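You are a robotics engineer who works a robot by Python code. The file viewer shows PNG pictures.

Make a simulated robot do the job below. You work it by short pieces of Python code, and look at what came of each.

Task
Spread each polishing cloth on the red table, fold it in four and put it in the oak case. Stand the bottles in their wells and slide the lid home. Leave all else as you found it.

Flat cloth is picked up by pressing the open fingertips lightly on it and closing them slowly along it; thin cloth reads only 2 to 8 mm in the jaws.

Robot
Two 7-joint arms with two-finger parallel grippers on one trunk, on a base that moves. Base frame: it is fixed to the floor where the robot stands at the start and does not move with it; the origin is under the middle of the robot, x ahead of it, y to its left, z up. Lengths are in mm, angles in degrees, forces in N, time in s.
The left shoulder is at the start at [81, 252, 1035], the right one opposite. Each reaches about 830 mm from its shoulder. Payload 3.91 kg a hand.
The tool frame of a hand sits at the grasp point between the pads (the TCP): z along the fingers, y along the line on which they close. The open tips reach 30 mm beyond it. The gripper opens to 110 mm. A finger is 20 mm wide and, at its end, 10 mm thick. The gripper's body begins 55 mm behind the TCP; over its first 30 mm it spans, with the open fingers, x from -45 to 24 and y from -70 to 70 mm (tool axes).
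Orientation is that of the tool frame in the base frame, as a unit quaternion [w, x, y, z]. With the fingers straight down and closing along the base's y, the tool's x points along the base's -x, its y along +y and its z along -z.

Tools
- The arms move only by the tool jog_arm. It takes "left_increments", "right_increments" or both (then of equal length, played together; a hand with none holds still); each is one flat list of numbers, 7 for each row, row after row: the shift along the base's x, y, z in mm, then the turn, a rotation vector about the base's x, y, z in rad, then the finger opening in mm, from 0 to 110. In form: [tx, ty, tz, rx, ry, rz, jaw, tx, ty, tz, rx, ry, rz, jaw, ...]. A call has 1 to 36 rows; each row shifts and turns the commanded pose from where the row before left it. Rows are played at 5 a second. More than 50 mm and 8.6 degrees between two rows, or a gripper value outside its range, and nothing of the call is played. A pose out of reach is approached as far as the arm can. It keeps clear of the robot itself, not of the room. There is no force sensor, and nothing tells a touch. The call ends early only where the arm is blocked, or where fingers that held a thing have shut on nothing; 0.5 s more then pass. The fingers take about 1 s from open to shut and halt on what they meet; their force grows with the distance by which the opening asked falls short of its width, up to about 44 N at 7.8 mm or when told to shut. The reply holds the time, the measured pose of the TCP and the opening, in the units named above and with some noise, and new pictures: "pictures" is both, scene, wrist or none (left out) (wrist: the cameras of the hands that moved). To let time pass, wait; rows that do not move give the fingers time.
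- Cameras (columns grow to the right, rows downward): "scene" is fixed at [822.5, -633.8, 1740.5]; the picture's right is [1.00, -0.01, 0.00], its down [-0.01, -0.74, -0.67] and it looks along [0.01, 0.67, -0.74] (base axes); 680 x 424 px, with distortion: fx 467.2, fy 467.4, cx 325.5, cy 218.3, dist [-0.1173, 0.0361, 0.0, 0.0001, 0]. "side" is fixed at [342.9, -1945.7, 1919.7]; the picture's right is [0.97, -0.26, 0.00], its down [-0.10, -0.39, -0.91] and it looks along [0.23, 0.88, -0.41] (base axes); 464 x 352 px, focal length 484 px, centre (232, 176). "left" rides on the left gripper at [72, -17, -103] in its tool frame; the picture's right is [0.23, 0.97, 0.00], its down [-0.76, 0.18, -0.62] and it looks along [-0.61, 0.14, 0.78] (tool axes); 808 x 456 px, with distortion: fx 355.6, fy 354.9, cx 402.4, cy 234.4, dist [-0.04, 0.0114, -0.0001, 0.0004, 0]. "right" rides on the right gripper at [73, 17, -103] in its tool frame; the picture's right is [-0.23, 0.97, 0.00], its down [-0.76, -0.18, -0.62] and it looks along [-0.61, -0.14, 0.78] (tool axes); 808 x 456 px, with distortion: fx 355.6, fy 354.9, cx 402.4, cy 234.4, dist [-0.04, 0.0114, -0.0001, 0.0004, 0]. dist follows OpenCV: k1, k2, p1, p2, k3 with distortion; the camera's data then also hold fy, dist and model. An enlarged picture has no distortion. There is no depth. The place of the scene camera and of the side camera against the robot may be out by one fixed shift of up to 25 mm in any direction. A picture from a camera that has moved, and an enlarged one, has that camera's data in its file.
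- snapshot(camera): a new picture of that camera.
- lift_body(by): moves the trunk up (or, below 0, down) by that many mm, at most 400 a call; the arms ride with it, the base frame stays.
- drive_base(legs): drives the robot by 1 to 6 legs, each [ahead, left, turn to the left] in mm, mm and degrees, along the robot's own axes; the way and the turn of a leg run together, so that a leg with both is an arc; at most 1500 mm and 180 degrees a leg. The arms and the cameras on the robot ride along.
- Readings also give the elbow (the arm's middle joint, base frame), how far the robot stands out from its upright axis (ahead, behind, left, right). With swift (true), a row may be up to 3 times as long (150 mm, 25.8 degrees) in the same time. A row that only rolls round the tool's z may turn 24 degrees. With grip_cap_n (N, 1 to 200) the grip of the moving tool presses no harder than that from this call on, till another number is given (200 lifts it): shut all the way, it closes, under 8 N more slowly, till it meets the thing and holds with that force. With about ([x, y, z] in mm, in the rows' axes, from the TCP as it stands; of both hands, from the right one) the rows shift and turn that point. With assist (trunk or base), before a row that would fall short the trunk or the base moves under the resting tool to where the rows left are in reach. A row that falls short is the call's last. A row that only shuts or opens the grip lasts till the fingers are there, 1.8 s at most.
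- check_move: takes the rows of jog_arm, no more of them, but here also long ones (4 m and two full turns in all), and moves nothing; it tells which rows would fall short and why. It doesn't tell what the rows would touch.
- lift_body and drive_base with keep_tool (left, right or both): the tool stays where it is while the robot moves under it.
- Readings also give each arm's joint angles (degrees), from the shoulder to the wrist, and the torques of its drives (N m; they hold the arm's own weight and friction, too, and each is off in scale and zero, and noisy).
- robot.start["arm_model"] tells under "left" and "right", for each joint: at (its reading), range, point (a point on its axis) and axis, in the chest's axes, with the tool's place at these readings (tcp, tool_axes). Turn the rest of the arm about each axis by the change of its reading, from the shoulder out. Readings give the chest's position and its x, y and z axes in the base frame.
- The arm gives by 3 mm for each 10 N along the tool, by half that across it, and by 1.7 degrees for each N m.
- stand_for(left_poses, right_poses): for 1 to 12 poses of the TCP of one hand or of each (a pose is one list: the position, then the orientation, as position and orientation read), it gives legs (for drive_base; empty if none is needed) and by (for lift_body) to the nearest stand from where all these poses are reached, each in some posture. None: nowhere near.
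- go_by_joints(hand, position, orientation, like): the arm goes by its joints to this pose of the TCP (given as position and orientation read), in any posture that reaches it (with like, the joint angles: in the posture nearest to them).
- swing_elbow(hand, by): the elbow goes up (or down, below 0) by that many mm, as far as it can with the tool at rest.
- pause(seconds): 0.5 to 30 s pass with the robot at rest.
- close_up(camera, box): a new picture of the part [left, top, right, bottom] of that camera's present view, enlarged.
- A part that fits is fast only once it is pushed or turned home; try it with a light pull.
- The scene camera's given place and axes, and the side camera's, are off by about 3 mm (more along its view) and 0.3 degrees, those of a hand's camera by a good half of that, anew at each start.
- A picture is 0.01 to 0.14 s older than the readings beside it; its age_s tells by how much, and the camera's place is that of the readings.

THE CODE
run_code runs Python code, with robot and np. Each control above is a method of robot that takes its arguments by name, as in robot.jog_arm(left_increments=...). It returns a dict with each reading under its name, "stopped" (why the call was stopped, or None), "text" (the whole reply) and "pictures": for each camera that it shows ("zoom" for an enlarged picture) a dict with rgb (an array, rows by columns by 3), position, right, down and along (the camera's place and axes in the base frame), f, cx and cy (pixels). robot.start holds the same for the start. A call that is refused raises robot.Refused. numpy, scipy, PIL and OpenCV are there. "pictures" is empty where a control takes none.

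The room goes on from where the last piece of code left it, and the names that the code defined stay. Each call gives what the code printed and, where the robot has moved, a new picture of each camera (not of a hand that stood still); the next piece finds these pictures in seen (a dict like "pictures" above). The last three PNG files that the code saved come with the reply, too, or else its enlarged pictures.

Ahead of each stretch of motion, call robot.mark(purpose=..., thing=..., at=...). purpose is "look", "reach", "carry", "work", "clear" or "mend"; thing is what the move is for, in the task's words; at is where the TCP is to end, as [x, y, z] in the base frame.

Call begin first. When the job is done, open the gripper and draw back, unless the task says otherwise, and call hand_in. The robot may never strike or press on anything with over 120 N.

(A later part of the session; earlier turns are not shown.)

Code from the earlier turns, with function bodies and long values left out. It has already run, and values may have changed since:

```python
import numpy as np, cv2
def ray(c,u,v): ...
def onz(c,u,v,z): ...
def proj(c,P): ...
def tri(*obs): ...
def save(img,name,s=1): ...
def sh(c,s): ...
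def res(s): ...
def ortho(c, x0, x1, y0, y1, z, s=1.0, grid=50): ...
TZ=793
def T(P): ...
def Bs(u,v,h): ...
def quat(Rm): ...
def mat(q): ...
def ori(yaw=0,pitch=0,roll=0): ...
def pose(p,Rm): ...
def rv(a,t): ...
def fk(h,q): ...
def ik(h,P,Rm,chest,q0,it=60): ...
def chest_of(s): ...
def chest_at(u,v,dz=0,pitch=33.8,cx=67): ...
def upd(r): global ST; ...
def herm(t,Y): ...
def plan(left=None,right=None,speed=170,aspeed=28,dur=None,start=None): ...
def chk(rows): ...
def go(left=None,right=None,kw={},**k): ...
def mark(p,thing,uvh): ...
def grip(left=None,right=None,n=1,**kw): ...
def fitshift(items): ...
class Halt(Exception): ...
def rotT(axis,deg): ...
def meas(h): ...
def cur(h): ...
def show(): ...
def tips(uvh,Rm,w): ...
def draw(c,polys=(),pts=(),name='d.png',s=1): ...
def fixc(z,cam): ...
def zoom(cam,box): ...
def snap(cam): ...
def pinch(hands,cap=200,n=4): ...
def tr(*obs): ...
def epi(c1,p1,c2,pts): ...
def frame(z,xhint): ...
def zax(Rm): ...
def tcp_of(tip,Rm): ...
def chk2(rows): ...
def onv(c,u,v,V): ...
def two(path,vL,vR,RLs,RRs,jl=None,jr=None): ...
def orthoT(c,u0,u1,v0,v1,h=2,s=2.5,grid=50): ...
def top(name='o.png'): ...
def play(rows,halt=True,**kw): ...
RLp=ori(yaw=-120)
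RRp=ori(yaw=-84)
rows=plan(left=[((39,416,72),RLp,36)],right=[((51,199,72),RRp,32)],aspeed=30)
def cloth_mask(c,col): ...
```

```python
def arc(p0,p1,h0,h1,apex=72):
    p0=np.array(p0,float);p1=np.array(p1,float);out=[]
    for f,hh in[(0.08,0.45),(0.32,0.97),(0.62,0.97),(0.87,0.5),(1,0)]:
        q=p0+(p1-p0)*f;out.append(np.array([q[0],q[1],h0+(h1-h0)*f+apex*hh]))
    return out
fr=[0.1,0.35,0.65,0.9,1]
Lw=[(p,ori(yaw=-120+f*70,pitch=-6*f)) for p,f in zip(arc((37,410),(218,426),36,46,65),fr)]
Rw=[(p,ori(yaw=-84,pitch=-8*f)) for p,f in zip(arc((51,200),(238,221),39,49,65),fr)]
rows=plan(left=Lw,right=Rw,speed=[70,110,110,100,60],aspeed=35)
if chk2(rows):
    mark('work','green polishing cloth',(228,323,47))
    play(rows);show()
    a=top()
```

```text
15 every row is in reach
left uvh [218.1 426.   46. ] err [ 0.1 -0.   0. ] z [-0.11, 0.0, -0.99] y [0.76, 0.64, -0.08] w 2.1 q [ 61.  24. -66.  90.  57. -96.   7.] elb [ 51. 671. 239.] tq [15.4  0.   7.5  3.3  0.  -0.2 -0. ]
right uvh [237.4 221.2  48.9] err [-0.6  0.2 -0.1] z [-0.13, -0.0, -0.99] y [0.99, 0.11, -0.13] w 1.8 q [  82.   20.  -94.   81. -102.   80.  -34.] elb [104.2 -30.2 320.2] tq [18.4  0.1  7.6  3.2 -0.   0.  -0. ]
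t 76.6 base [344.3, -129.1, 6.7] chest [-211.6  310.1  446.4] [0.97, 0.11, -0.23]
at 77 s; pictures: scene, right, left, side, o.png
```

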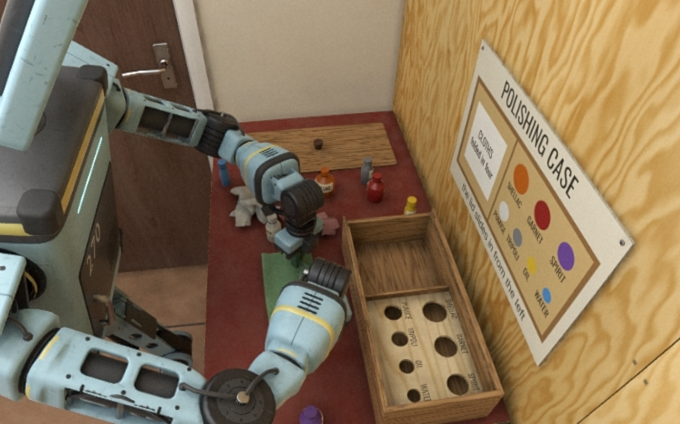

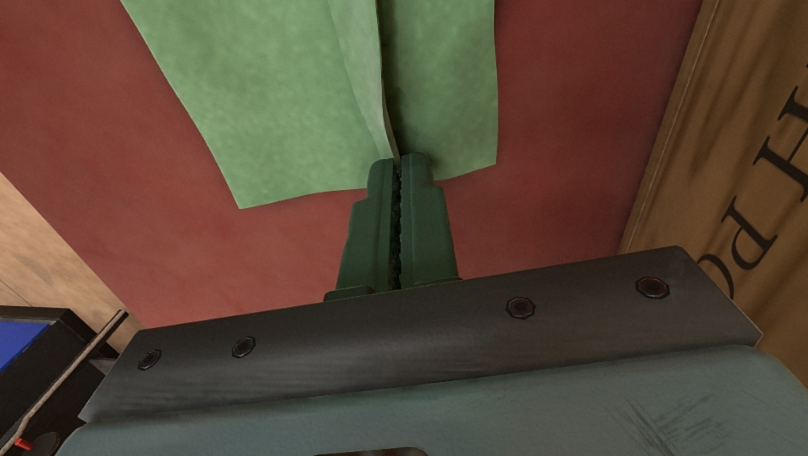

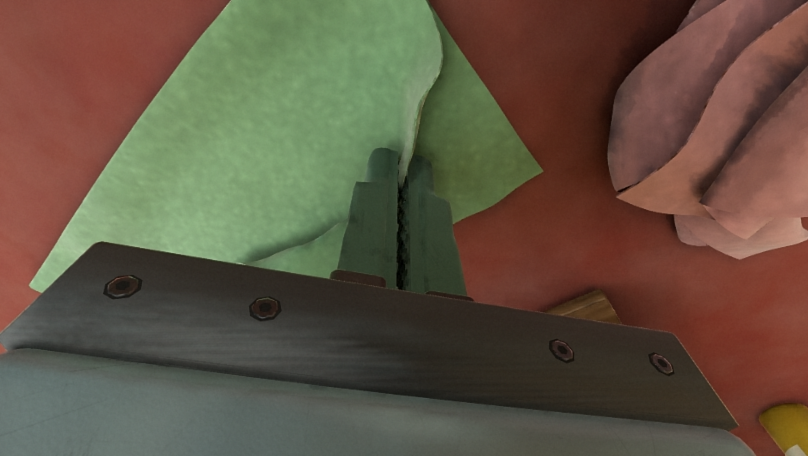

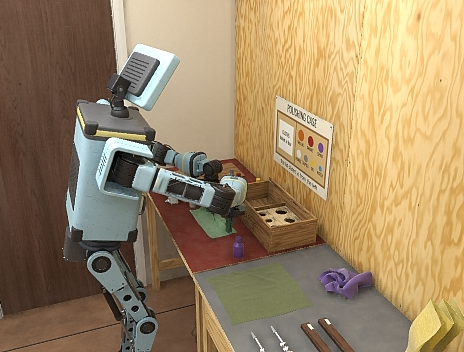

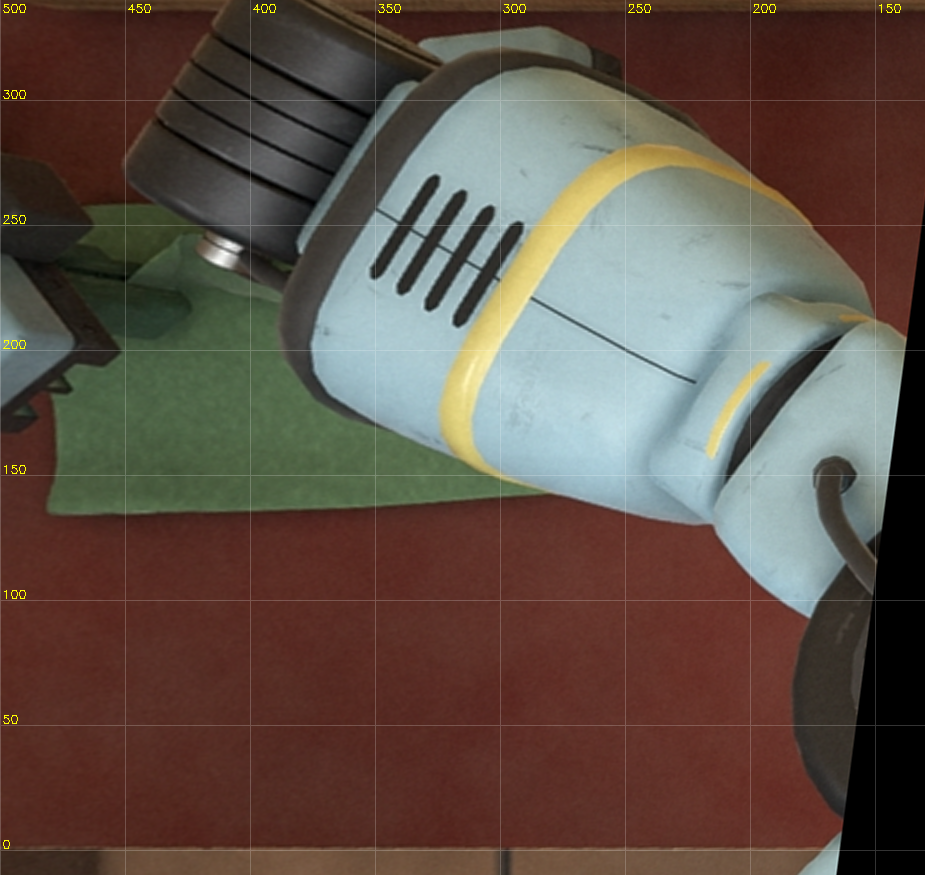

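```python
Lc=snap('left');Rc=snap('right')
print('C',T(onz(Lc,542,172,TZ+5)),'D',T(onz(Rc,496,164,TZ+8)),'foldR',T(onz(Rc,240,209,TZ+18)),'foldL',T(onz(Lc,30,287,TZ+15)))
for h in('left','right'):
    p,Rm=meas(h);print(T(p+30*Rm[:,2]))
```

```text
C [255.4 475.1   5. ] D [273.  219.6   8. ] foldR [149.5 206.5  18. ] foldL [145.8 200.2  15. ]
[214.8 426.1  16.2]
[233.4 221.2  19.2]
at 77 s; pictures: none, as the robot has not moved
```

```python
mark('clear','green polishing cloth',(225,323,110))
pl=T(cur('left')[0]);pr=T(cur('right')[0])
go(left=[(pl+[5,3,3],None,44),(pl+[5,8,50],None,44),((200,520,230),ori(yaw=-20,roll=-20),60)],
   right=[(pr+[2,0,3],None,44),(pr+[0,0,50],None,44),((212,240,105),ori(yaw=5),36)],dur=[0.8,0.6,0.6],aspeed=36);show()
a=top()
```

```text
left uvh [199.8 519.8 230. ] err [-0.2 -0.2  0. ] z [-0.0, -0.34, -0.94] y [0.35, 0.88, -0.32] w 58.2 q [ 62.  48. -44. 115.  82. -96.  35.] elb [  2.6 795.8 303.9] tq [13.8  3.6  8.   1.   0.2  0.  -0. ]
right uvh [212.1 239.1 104. ] err [ 0.1 -0.9 -1. ] z [-0.0, -0.0, -1.0] y [-0.09, 1.0, -0.0] w 37.2 q [  90.   22.  -99.   97. -104.   78. -108.] elb [114.5 -43.6 366.1] tq [17.1 -0.6  8.6  2.  -0.1  0.1 -0.1]
t 82.7 base [344.3, -129.1, 6.7] chest [-212.4  310.1  447.6] [0.97, 0.11, -0.23]
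at 83 s; pictures: scene, right, left, side, o.png
```

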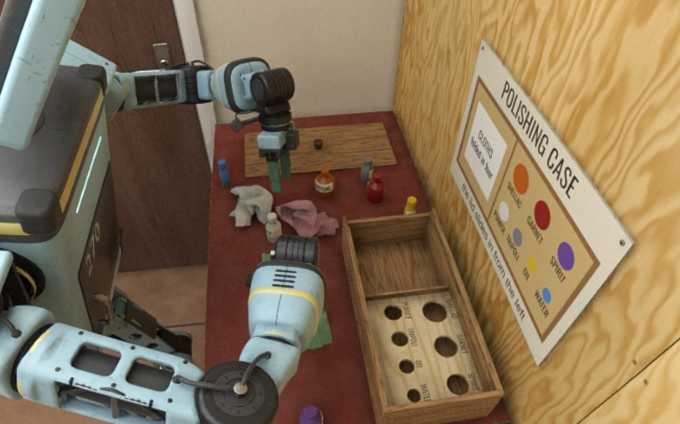

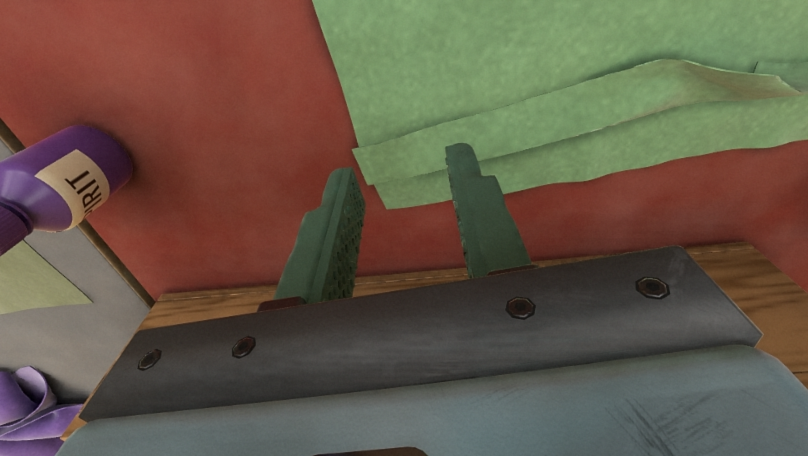

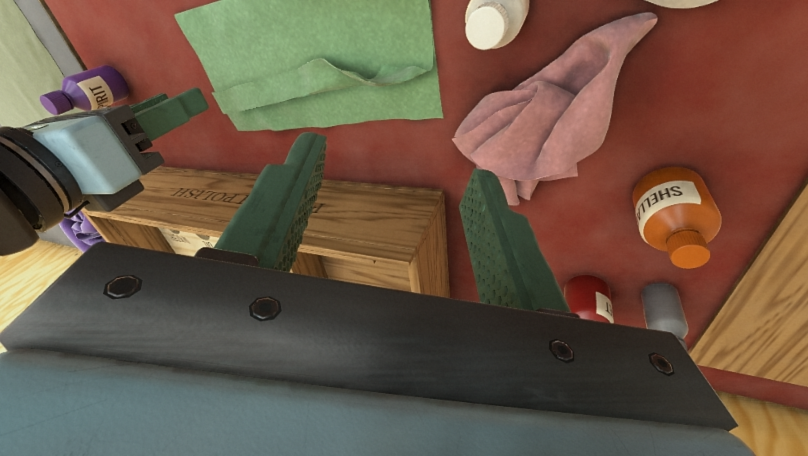

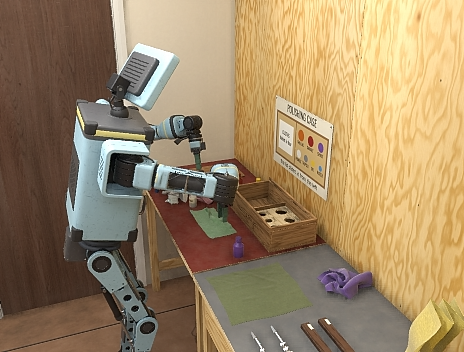

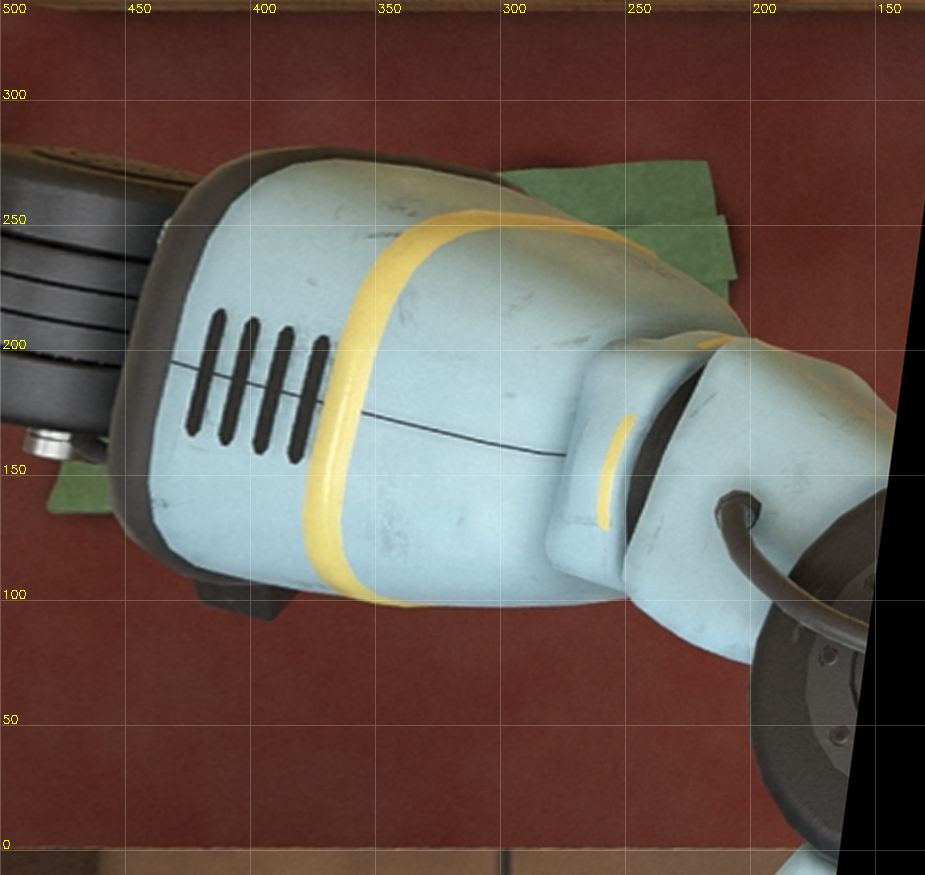

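```python
l=zoom('left',[160,0,470,160]);c=zoom('right',[300,0,808,240]);b=zoom('side',[180,198,245,248])
save(np.hstack([orthoT(l,110,300,180,500,h=7,s=2.2),orthoT(c,110,300,180,500,h=10,s=2.2)]),'o.png');save(l['rgb'],'l.png',1.4);save(b['rgb'],'b.png',2)
```

```text
at 83 s; pictures: o.png, l.png, b.png
```

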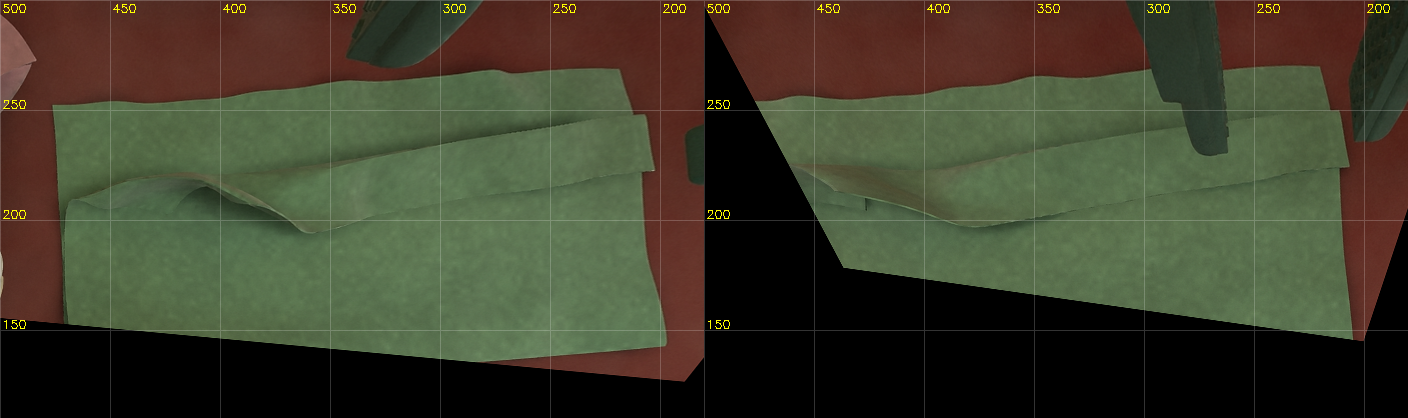

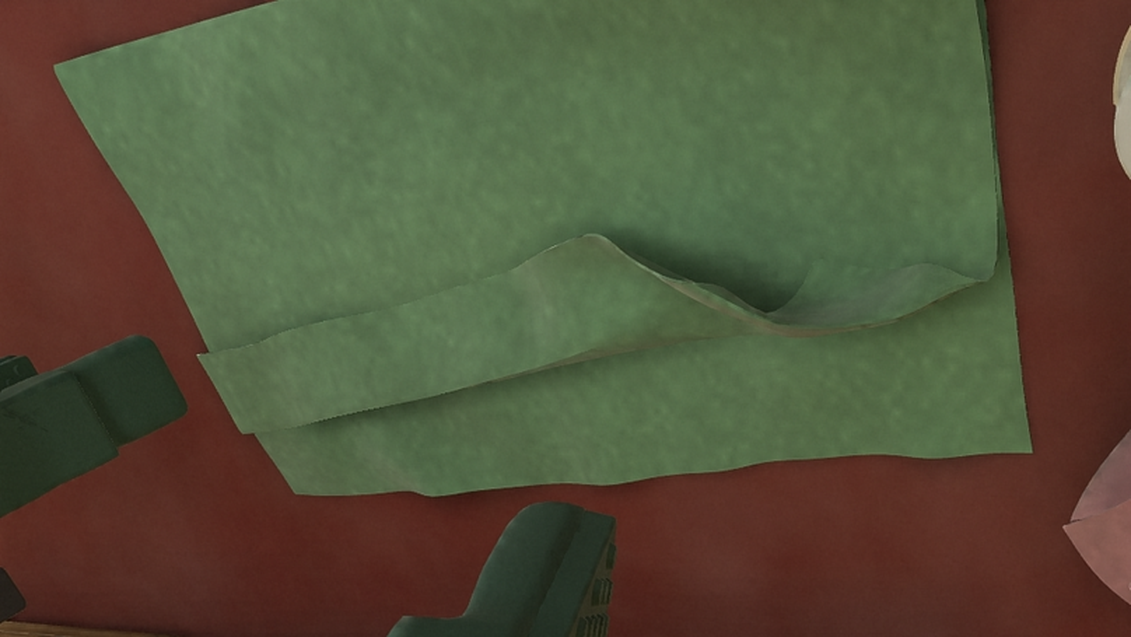

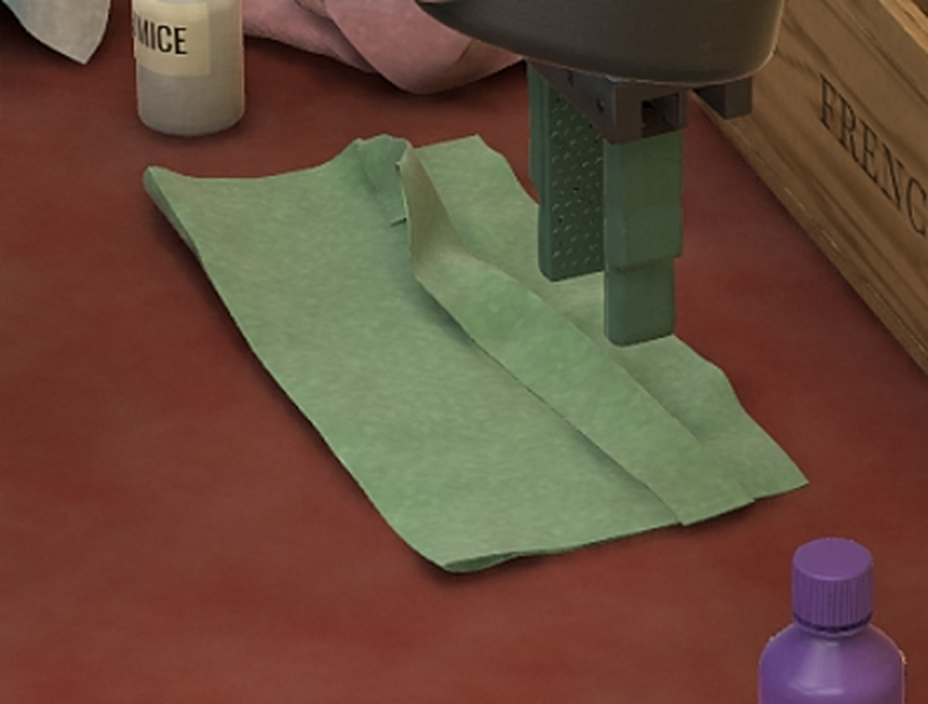

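```python
sedge=np.array([(682,523),(560,415),(470,338),(430,297),(413,272),(410,230),(404,195),(400,165),(408,148)])/2
for p in [(200,354),(400,308),(510,272),(590,234),(625,252),(660,277),(720,303),(770,322),(830,333)]:
    print(p,epi(l,np.array(p)/1.4,b,sedge))
c=zoom('right',[560,10,808,150]);save(c['rgb'],'c.png',1.4)
l2=zoom('left',[290,30,450,120]);save(l2['rgb'],'l.png',1.4)
b2=zoom('side',[190,203,225,228]);save(b2['rgb'],'b.png',2)
```

```text
(200, 354) (array([221.2, 209.8,  11.7]), 0.1, array([330.7, 252.3]))
(400, 308) (array([210.5, 290.8,   9.1]), 0.1, array([269.3, 198.4]))
(510, 272) (array([201.8, 333.3,  10.8]), 0.0, array([234., 168.]))
(590, 234) (array([193.4, 365.9,  18.4]), 1.4, array([206.9, 136.6]))
(625, 252) (array([197.7, 372.3,  13.5]), 0.0, array([208.1, 138.3]))
(660, 277) (array([208.1, 371.5,  -2.6]), 0.0, array([223.8, 157.5]))
(720, 303) (array([205.3, 408.4,  34.6]), 0.0, array([200.2,  84. ]))
(770, 322) (array([229. , 388. , -31.4]), 0.0, array([245.7, 178.1]))
(830, 333) (array([235.6, 402.1, -41.8]), 0.0, array([248. , 180.1]))
at 83 s; pictures: c.png, l.png, b.png
```

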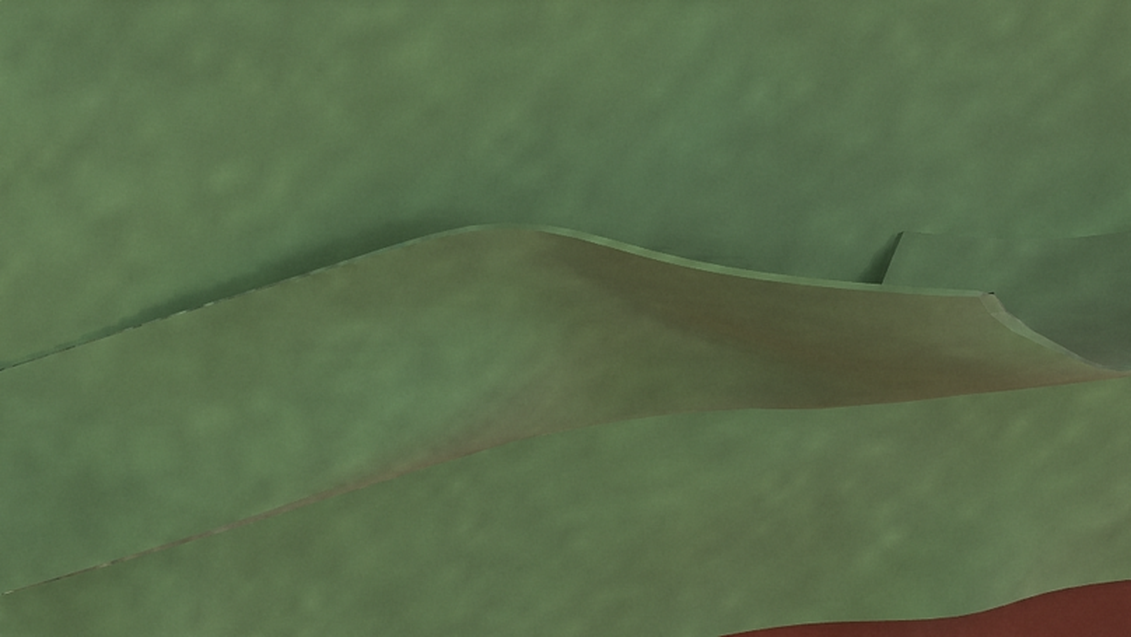

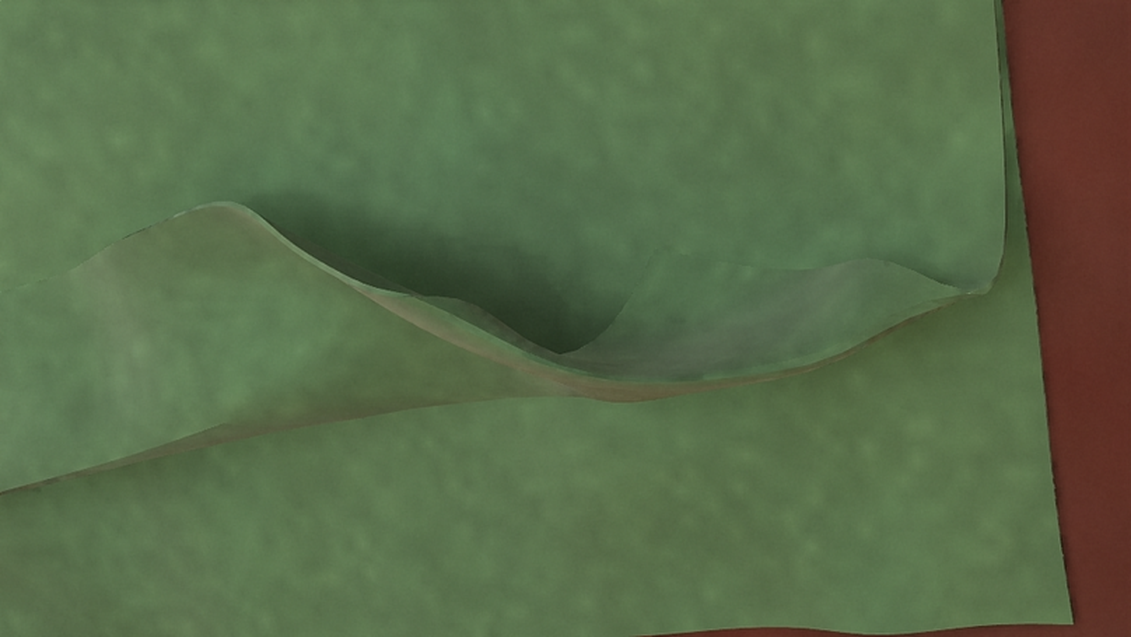

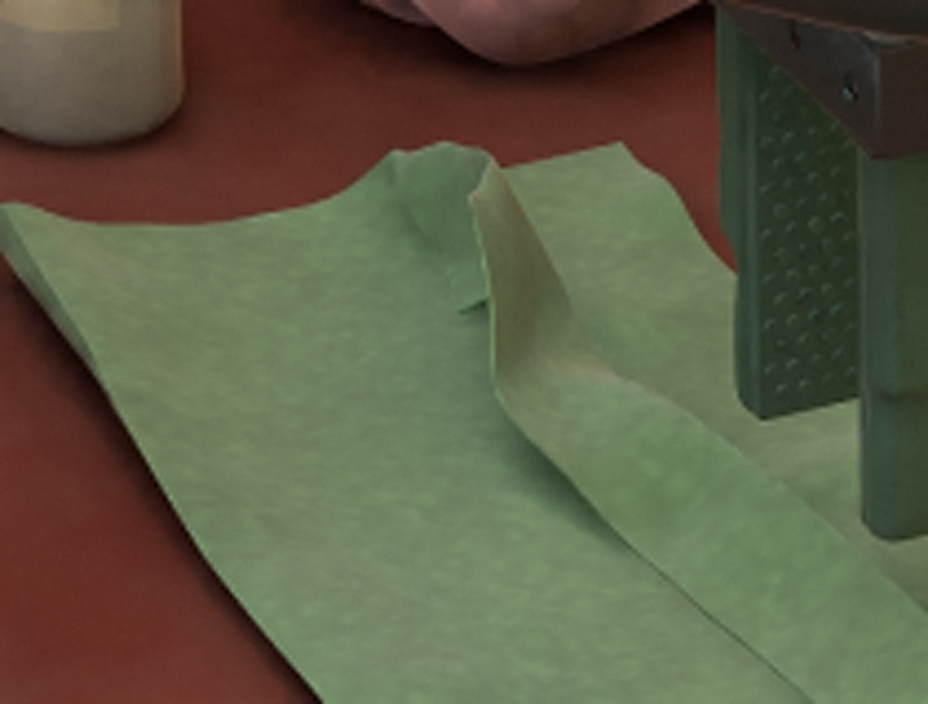

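```python
mark('mend','green polishing cloth',(252,378,44))
Rk=ori(yaw=5)
rows=plan(right=[((182,360,82),Rk,0),((178,383,46),Rk,0),((205,383,44),),((252,378,44),)],speed=[140,80,60,60],dur=[0.8,0.6,0,0])
if chk2(rows):
    play(rows);show()
    l=zoom('left',[160,0,470,160]);b=zoom('side',[180,198,245,248])
```

```text
14 every row is in reach
left uvh [199.8 519.7 230. ] err [-0.2 -0.3  0. ] z [-0.0, -0.33, -0.94] y [0.35, 0.88, -0.31] w 58.2 q [ 62.  48. -44. 115.  82. -96.  35.] elb [  2.6 795.8 303.9] tq [13.1  4.   8.   1.1  0.2  0.1 -0.1]
right uvh [251.2 378.7  44. ] err [-0.8  0.7  0. ] z [0.0, 0.0, -1.0] y [-0.09, 1.0, 0.0] w 0.0 q [  83.   -6.  -99.   59. -104.   74. -117.] elb [113.  117.6 326.2] tq [18.9 -2.2  7.2  2.3 -0.   0.  -0.1]
t 85.8 base [344.3, -129.1, 6.7] chest [-212.4  310.2  447.6] [0.97, 0.11, -0.23]
at 86 s; pictures: scene, right, side, 158_zoom.png, 159_zoom.png
```

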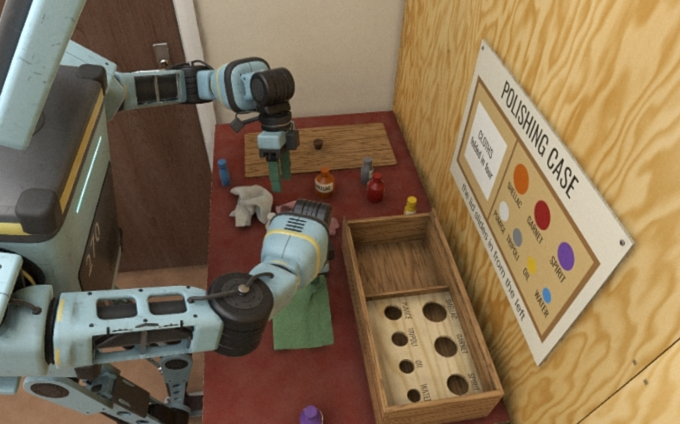

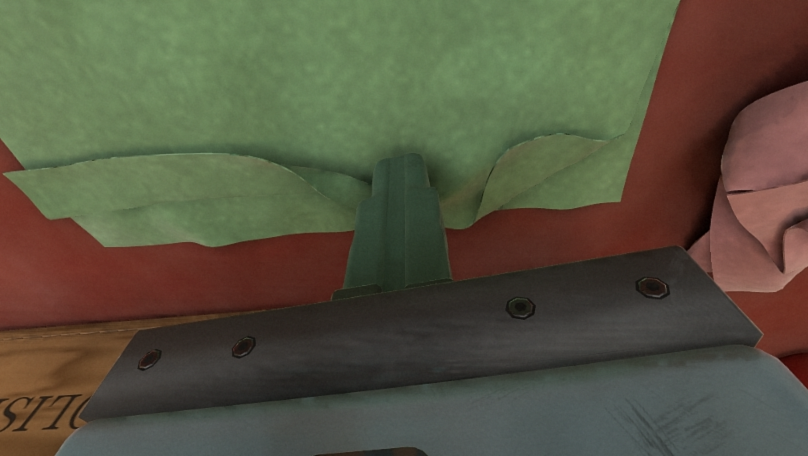

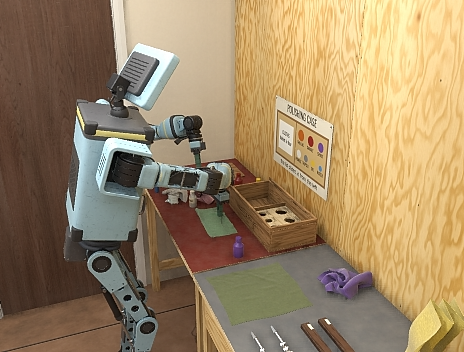

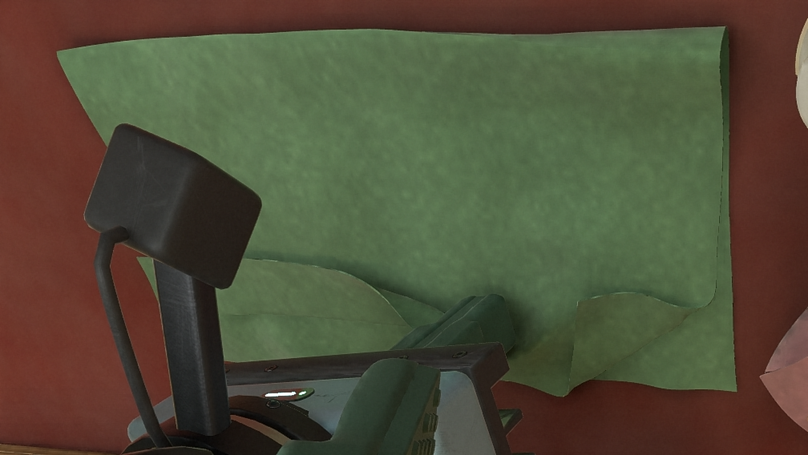

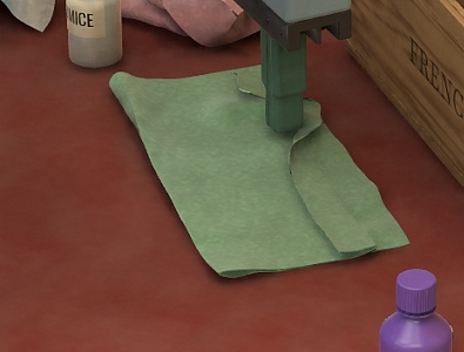

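```python
save(orthoT(snap('right'),130,300,180,500,h=10,s=2.2),'o0.png')
mark('mend','green polishing cloth',(256,212,44))
rows=plan(right=[((238,355,43.5),),((240,300,43.5),),((247,245,43.5),),((258,212,44),)],speed=70)
play(rows);show()
l=zoom('left',[160,0,470,160]);b=zoom('side',[180,198,245,248])
save(orthoT(l,110,300,180,500,h=7,s=2.2),'o.png');save(b['rgb'],'b.png',1.5)
```

```text
left uvh [199.7 519.7 230.1] err [-0.3 -0.3  0.1] z [-0.0, -0.34, -0.94] y [0.35, 0.88, -0.32] w 58.2 q [ 62.  48. -44. 115.  82. -96.  35.] elb [  2.6 795.8 303.9] tq [13.2  3.7  8.   0.9  0.1  0.1 -0.1]
right uvh [258.3 211.6  44.7] err [ 0.3 -0.4  0.7] z [0.0, 0.0, -1.0] y [-0.09, 1.0, 0.0] w 0.0 q [  86.   21. -101.   83. -105.   71. -120.] elb [109.2 -38.  341. ] tq [18.5 -0.   7.9  2.   0.   0.  -0.2]
t 88.8 base [344.3, -129.1, 6.7] chest [-212.5  310.1  447.6] [0.97, 0.11, -0.23]
at 89 s; pictures: scene, right, side, o0.png, o.png, b.png
```

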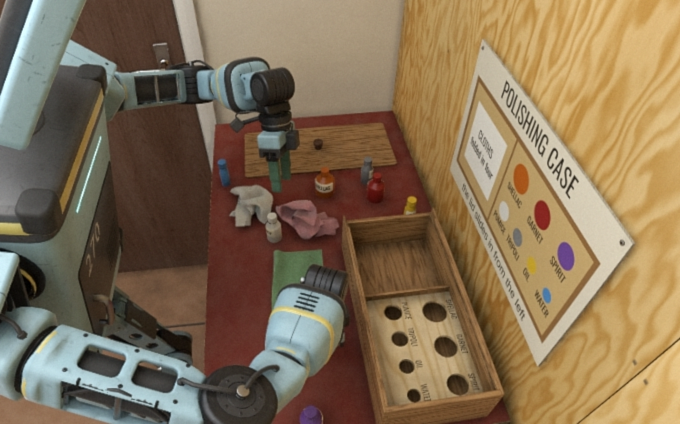

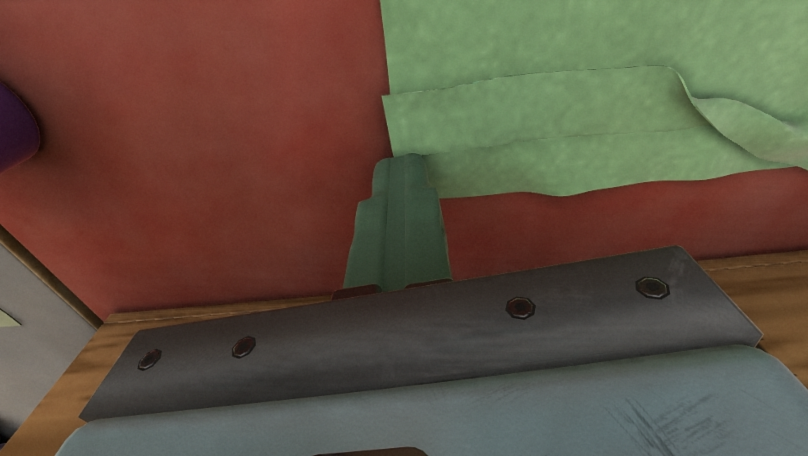

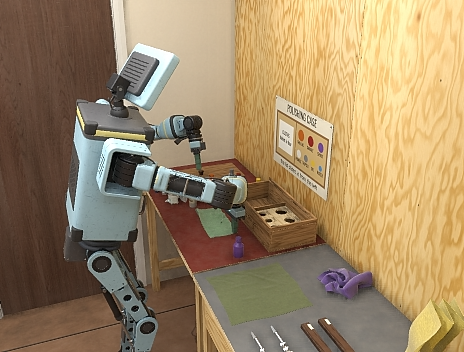

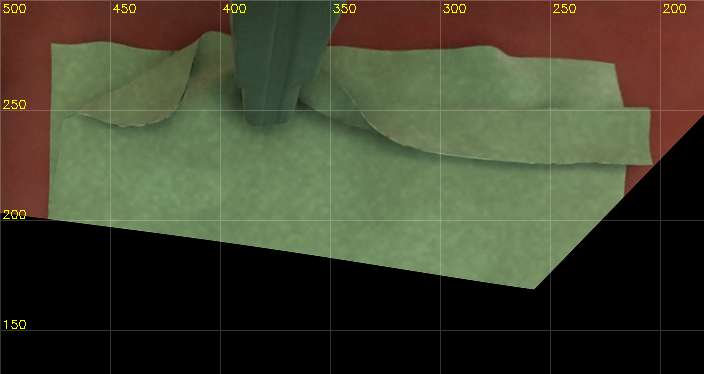

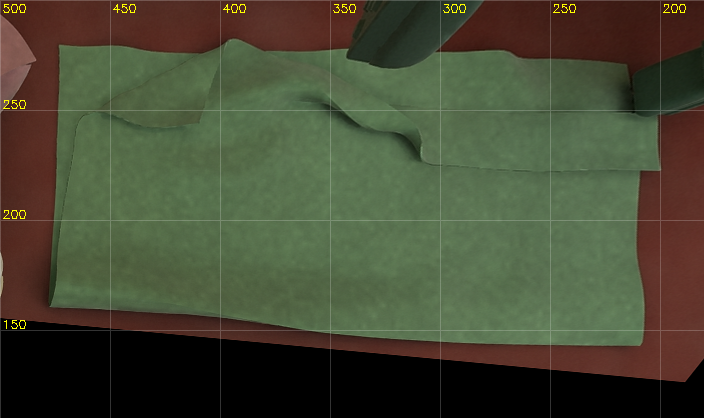

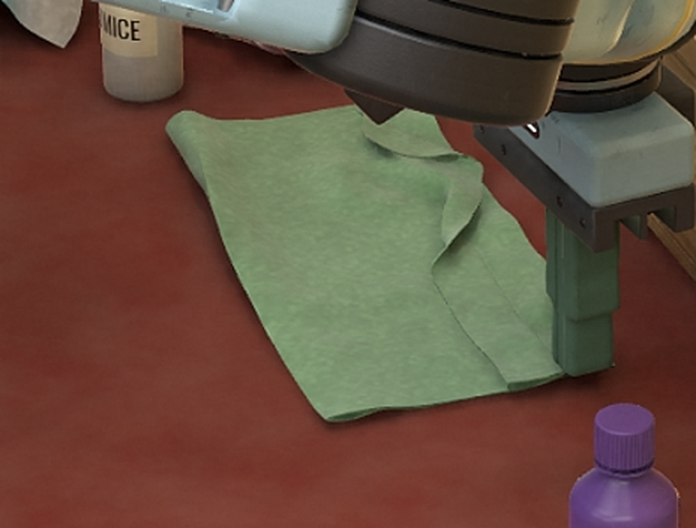

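```python
RPARK=frame([0.1,0.92,-0.38],[0,0,1]);PARK=(150,-40,215)
mark('reach','green polishing cloth',(204,338,36))
Rm2=ori(yaw=-3)
rows=plan(left=[((200,500,215),None,50),((203,420,170),None,48),((204,338,90),Rm2,46)],
          right=[((250,205,110),None,10),((215,110,200),ori(yaw=-35,roll=22),35),(PARK,RPARK,44)],aspeed=38,dur=[0.5,0.5,0.5])
if chk2(rows):
    play(rows);show()
    a=top();l=snap('left');draw(l,tips((204,338,37),Rm2,46),name='d1.png',s=1.4)
```

```text
22 every row is in reach
left uvh [203.3 338.3  89.8] err [-0.7  0.3 -0.2] z [0.01, -0.01, -1.0] y [0.05, 1.0, -0.01] w 46.5 q [  63.   14.  -67.   94.   50. -101.   65.] elb [ 67.  612.7 237. ] tq [14.9 -2.1  7.6  3.3  0.  -0.1 -0.1]
right uvh [149.4 -40.2 214.6] err [-0.6 -0.2 -0.4] z [0.09, 0.92, -0.37] y [0.99, -0.1, -0.0] w 42.9 q [  67.   85.  -78.  101.  -22.   61. -105.] elb [-144.5 -271.1  412. ] tq [ 8.3  8.4  8.5  1.8  0.8  0.4 -0.1]
t 93.5 base [344.3, -129.1, 6.7] chest [-212.5  310.3  447.6] [0.97, 0.11, -0.23]
at 94 s; pictures: scene, right, left, side, o.png, d1.png
```

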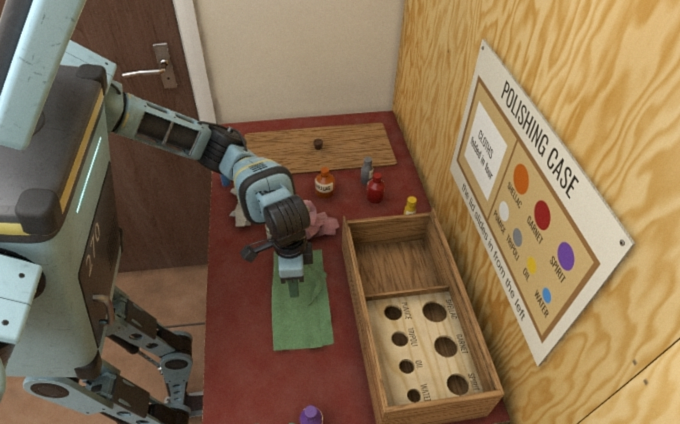

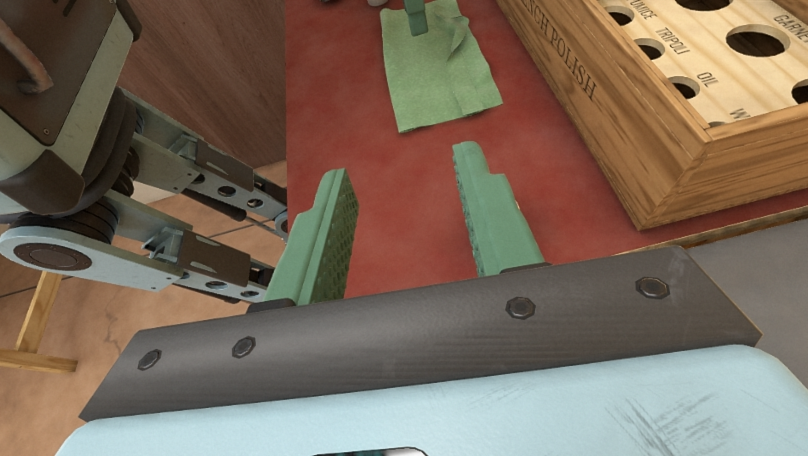

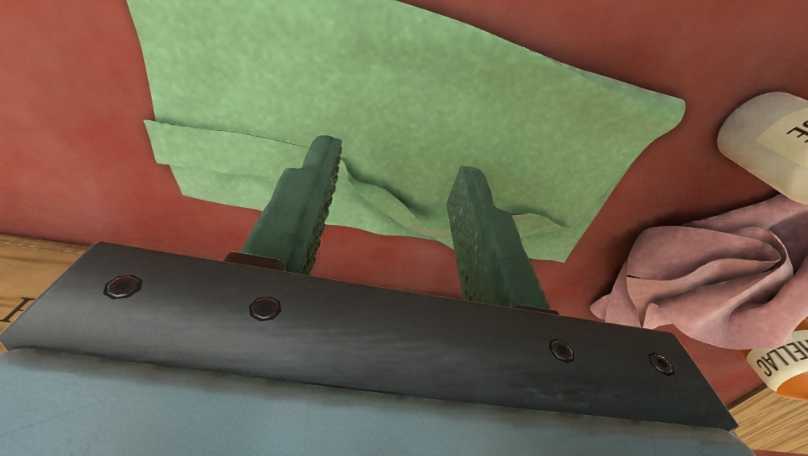

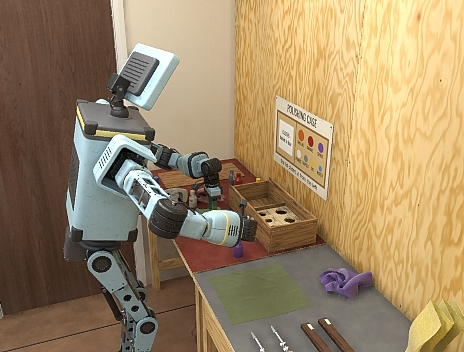

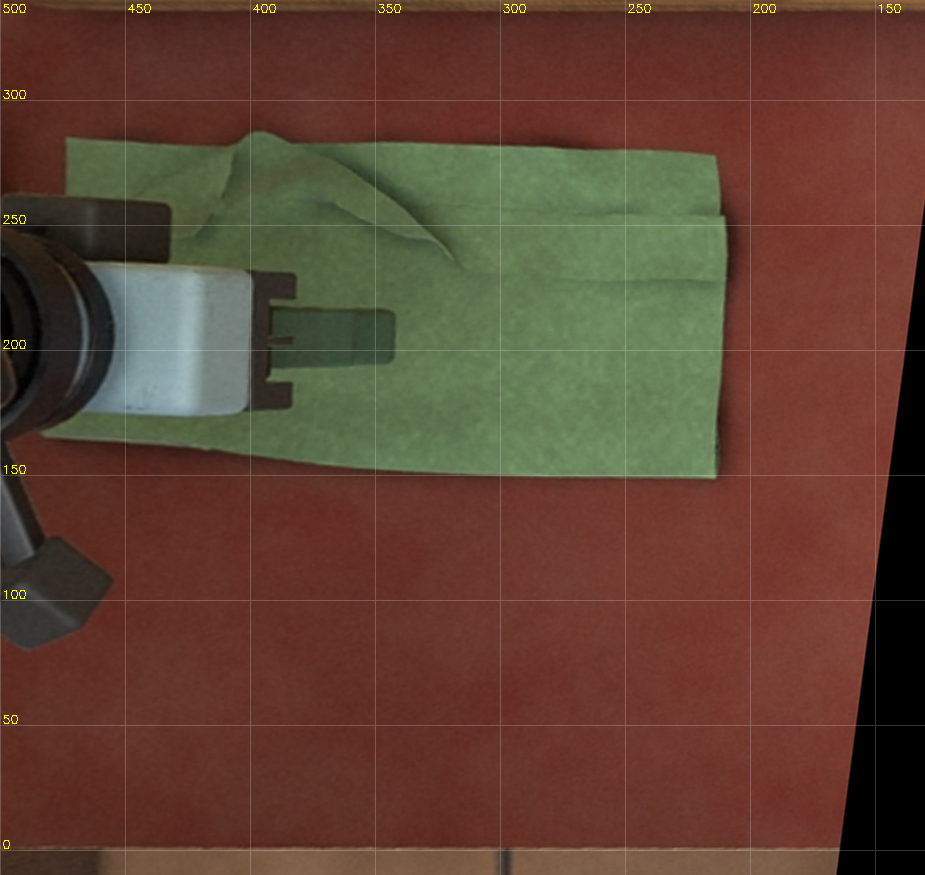

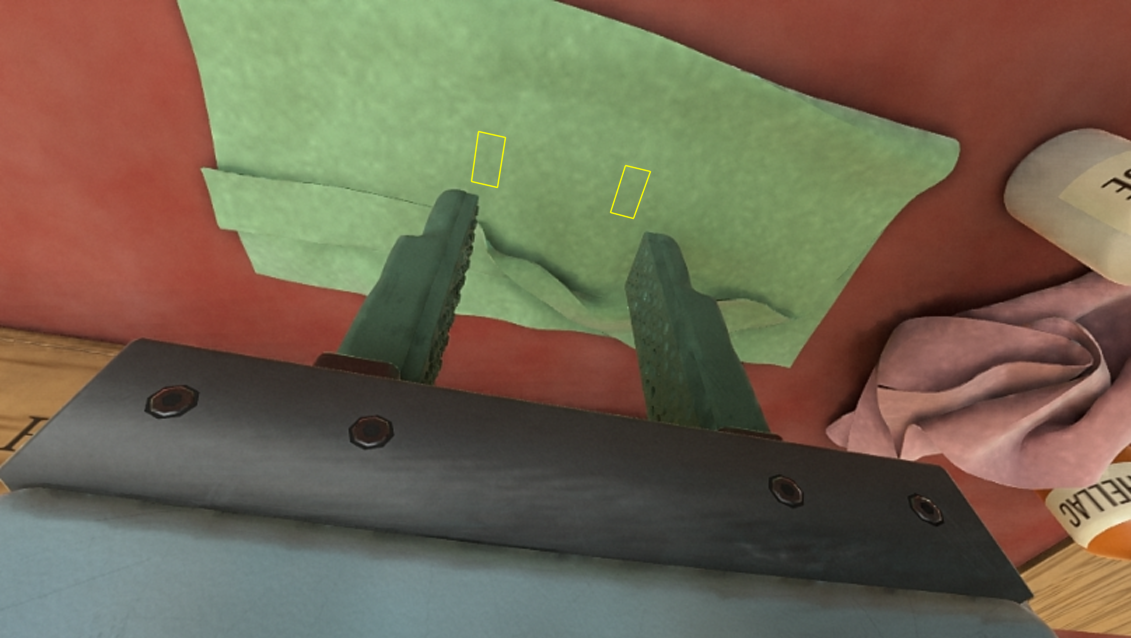

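```python
go(left=[((207,339,52),),((207,339,33),)],speed=[70,25]);show()
pinch(['left'],n=3);show()
a=top();l=zoom('left',[200,20,640,280])
save(l['rgb'],'l.png')
```

```text
left uvh [207.4 338.3  35.2] err [ 0.4 -0.7  2.2] z [0.01, -0.0, -1.0] y [0.05, 1.0, -0.0] w 45.5 q [ 60.  13. -70.  87.  48. -94.  62.] elb [ 57.6 609.  224. ] tq [13.5 -2.2  5.9  2.1 -0.1  0.1 -0.1]
right uvh [149.1 -40.3 214.4] err [-0.9 -0.3 -0.6] z [0.09, 0.92, -0.38] y [0.99, -0.1, -0.0] w 42.9 q [  67.   85.  -78.  101.  -22.   61. -105.] elb [-144.5 -271.1  412. ] tq [ 8.5  8.1  8.6  2.   0.8  0.4 -0.1]
t 95.5 base [344.3, -129.1, 6.7] chest [-212.6  310.1  447.2] [0.97, 0.11, -0.23]
left uvh [207.8 338.3  35.2] err [ 0.8 -0.7  2.2] z [0.01, -0.0, -1.0] y [0.05, 1.0, -0.0] w 1.8 q [ 60.  13. -70.  87.  48. -94.  62.] elb [ 57.6 609.  224. ] tq [12.6 -2.4  5.6  2.7  0.1 -0.3 -0. ]
right uvh [149.4 -40.2 214.7] err [-0.6 -0.2 -0.3] z [0.09, 0.92, -0.38] y [0.99, -0.1, -0.0] w 42.9 q [  67.   85.  -78.  101.  -22.   61. -105.] elb [-144.5 -271.1  412. ] tq [ 8.5  8.1  8.5  1.9  0.8  0.3 -0.1]
t 102.1 base [344.3, -129.1, 6.7] chest [-212.3  310.   447.2] [0.97, 0.11, -0.23]
at 102 s; pictures: scene, left, side, o.png, l.png
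```

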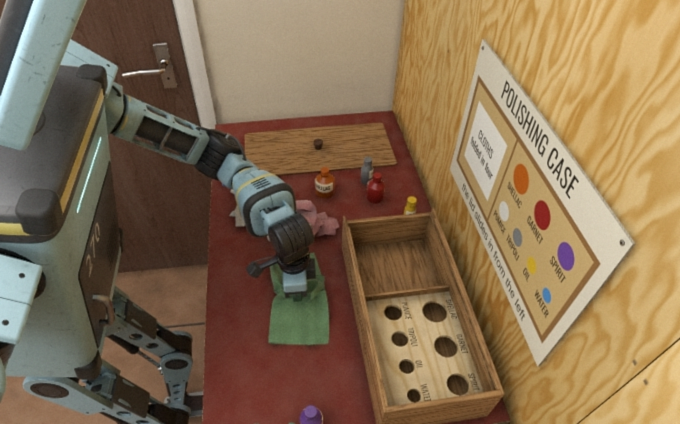

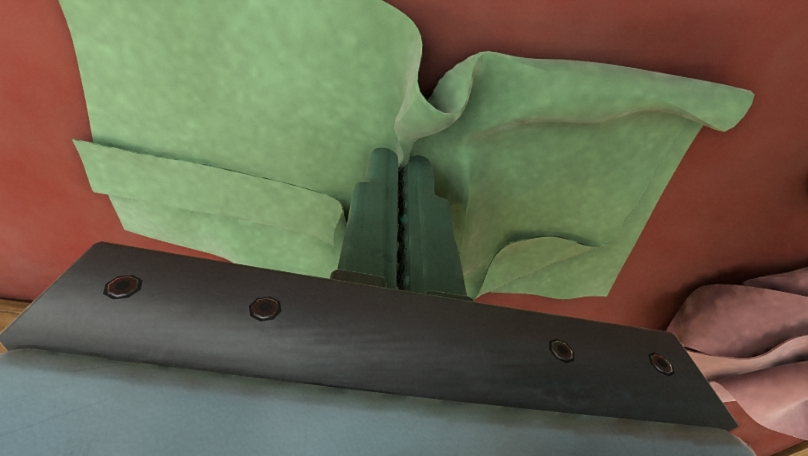

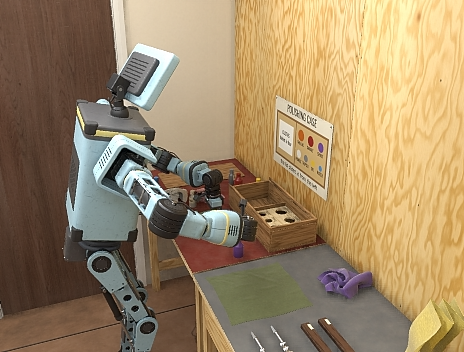

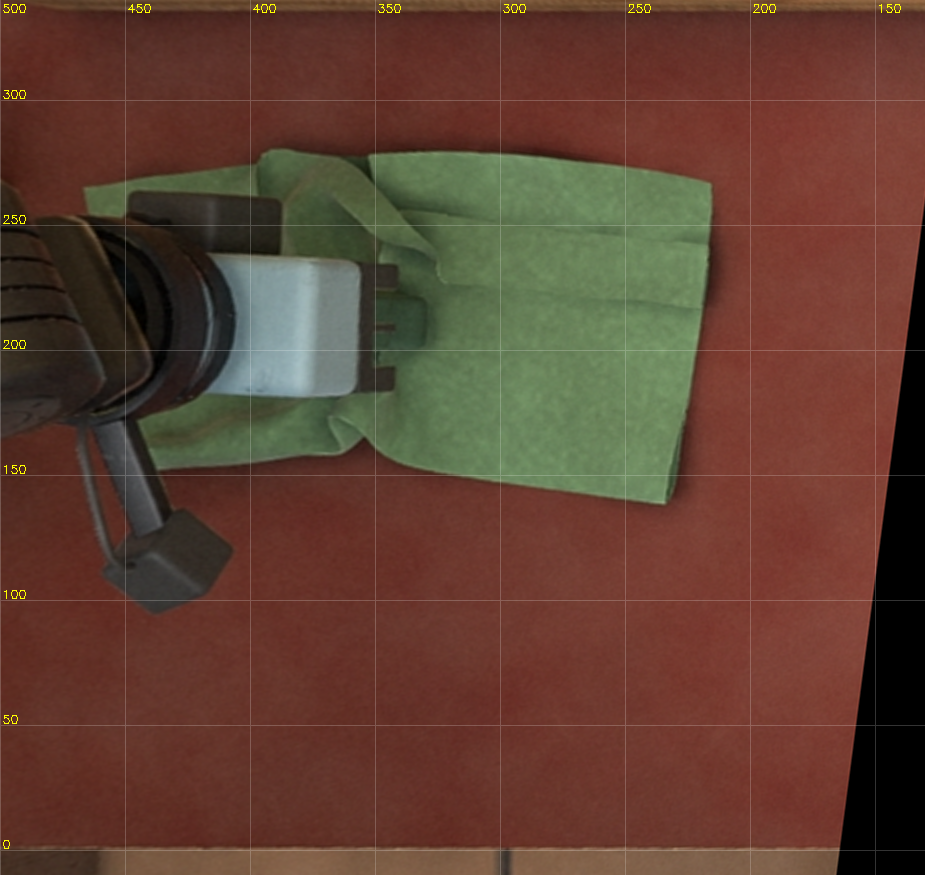

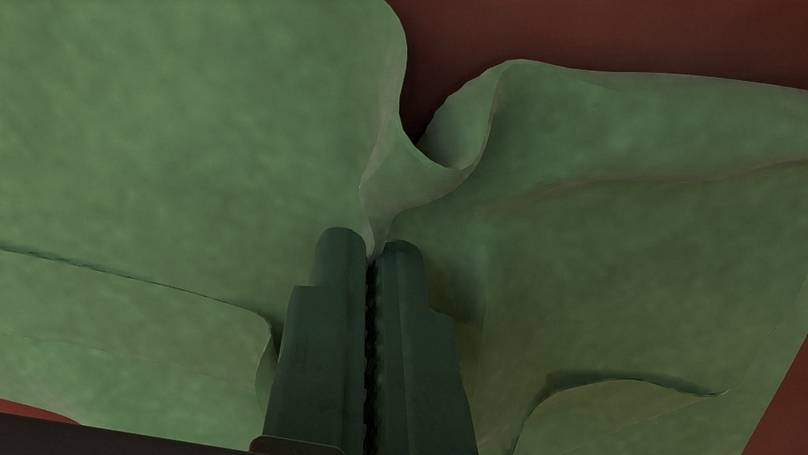

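```python
mark('work','green polishing cloth',(200,339,215))
go(left=[((203,339,215),)],speed=100);show()
a=zoom('scene',[230,210,370,340]);b=zoom('side',[170,165,250,240]);c=zoom('right',[280,0,560,140])
```

```text
left uvh [203.9 338.5 215.9] err [ 0.9 -0.5  0.9] z [0.01, -0.01, -1.0] y [0.05, 1.0, -0.01] w 1.8 q [  86.   18.  -76.  101.   75. -101.   78.] elb [122.8 633.  351.9] tq [16.1 -1.6  8.8  0.3 -0.1 -0.2 -0.1]
right uvh [149.9 -40.2 214.7] err [-0.1 -0.2 -0.3] z [0.09, 0.92, -0.38] y [0.99, -0.1, -0.0] w 42.9 q [  67.   85.  -78.  101.  -22.   61. -105.] elb [-144.5 -271.1  412. ] tq [ 8.9  8.3  8.2  1.7  0.8  0.3 -0.1]
t 104.5 base [344.3, -129.1, 6.7] chest [-211.9  310.1  446.4] [0.97, 0.11, -0.23]
at 105 s; pictures: scene, left, side, 177_zoom.png, 178_zoom.png, 179_zoom.png
```

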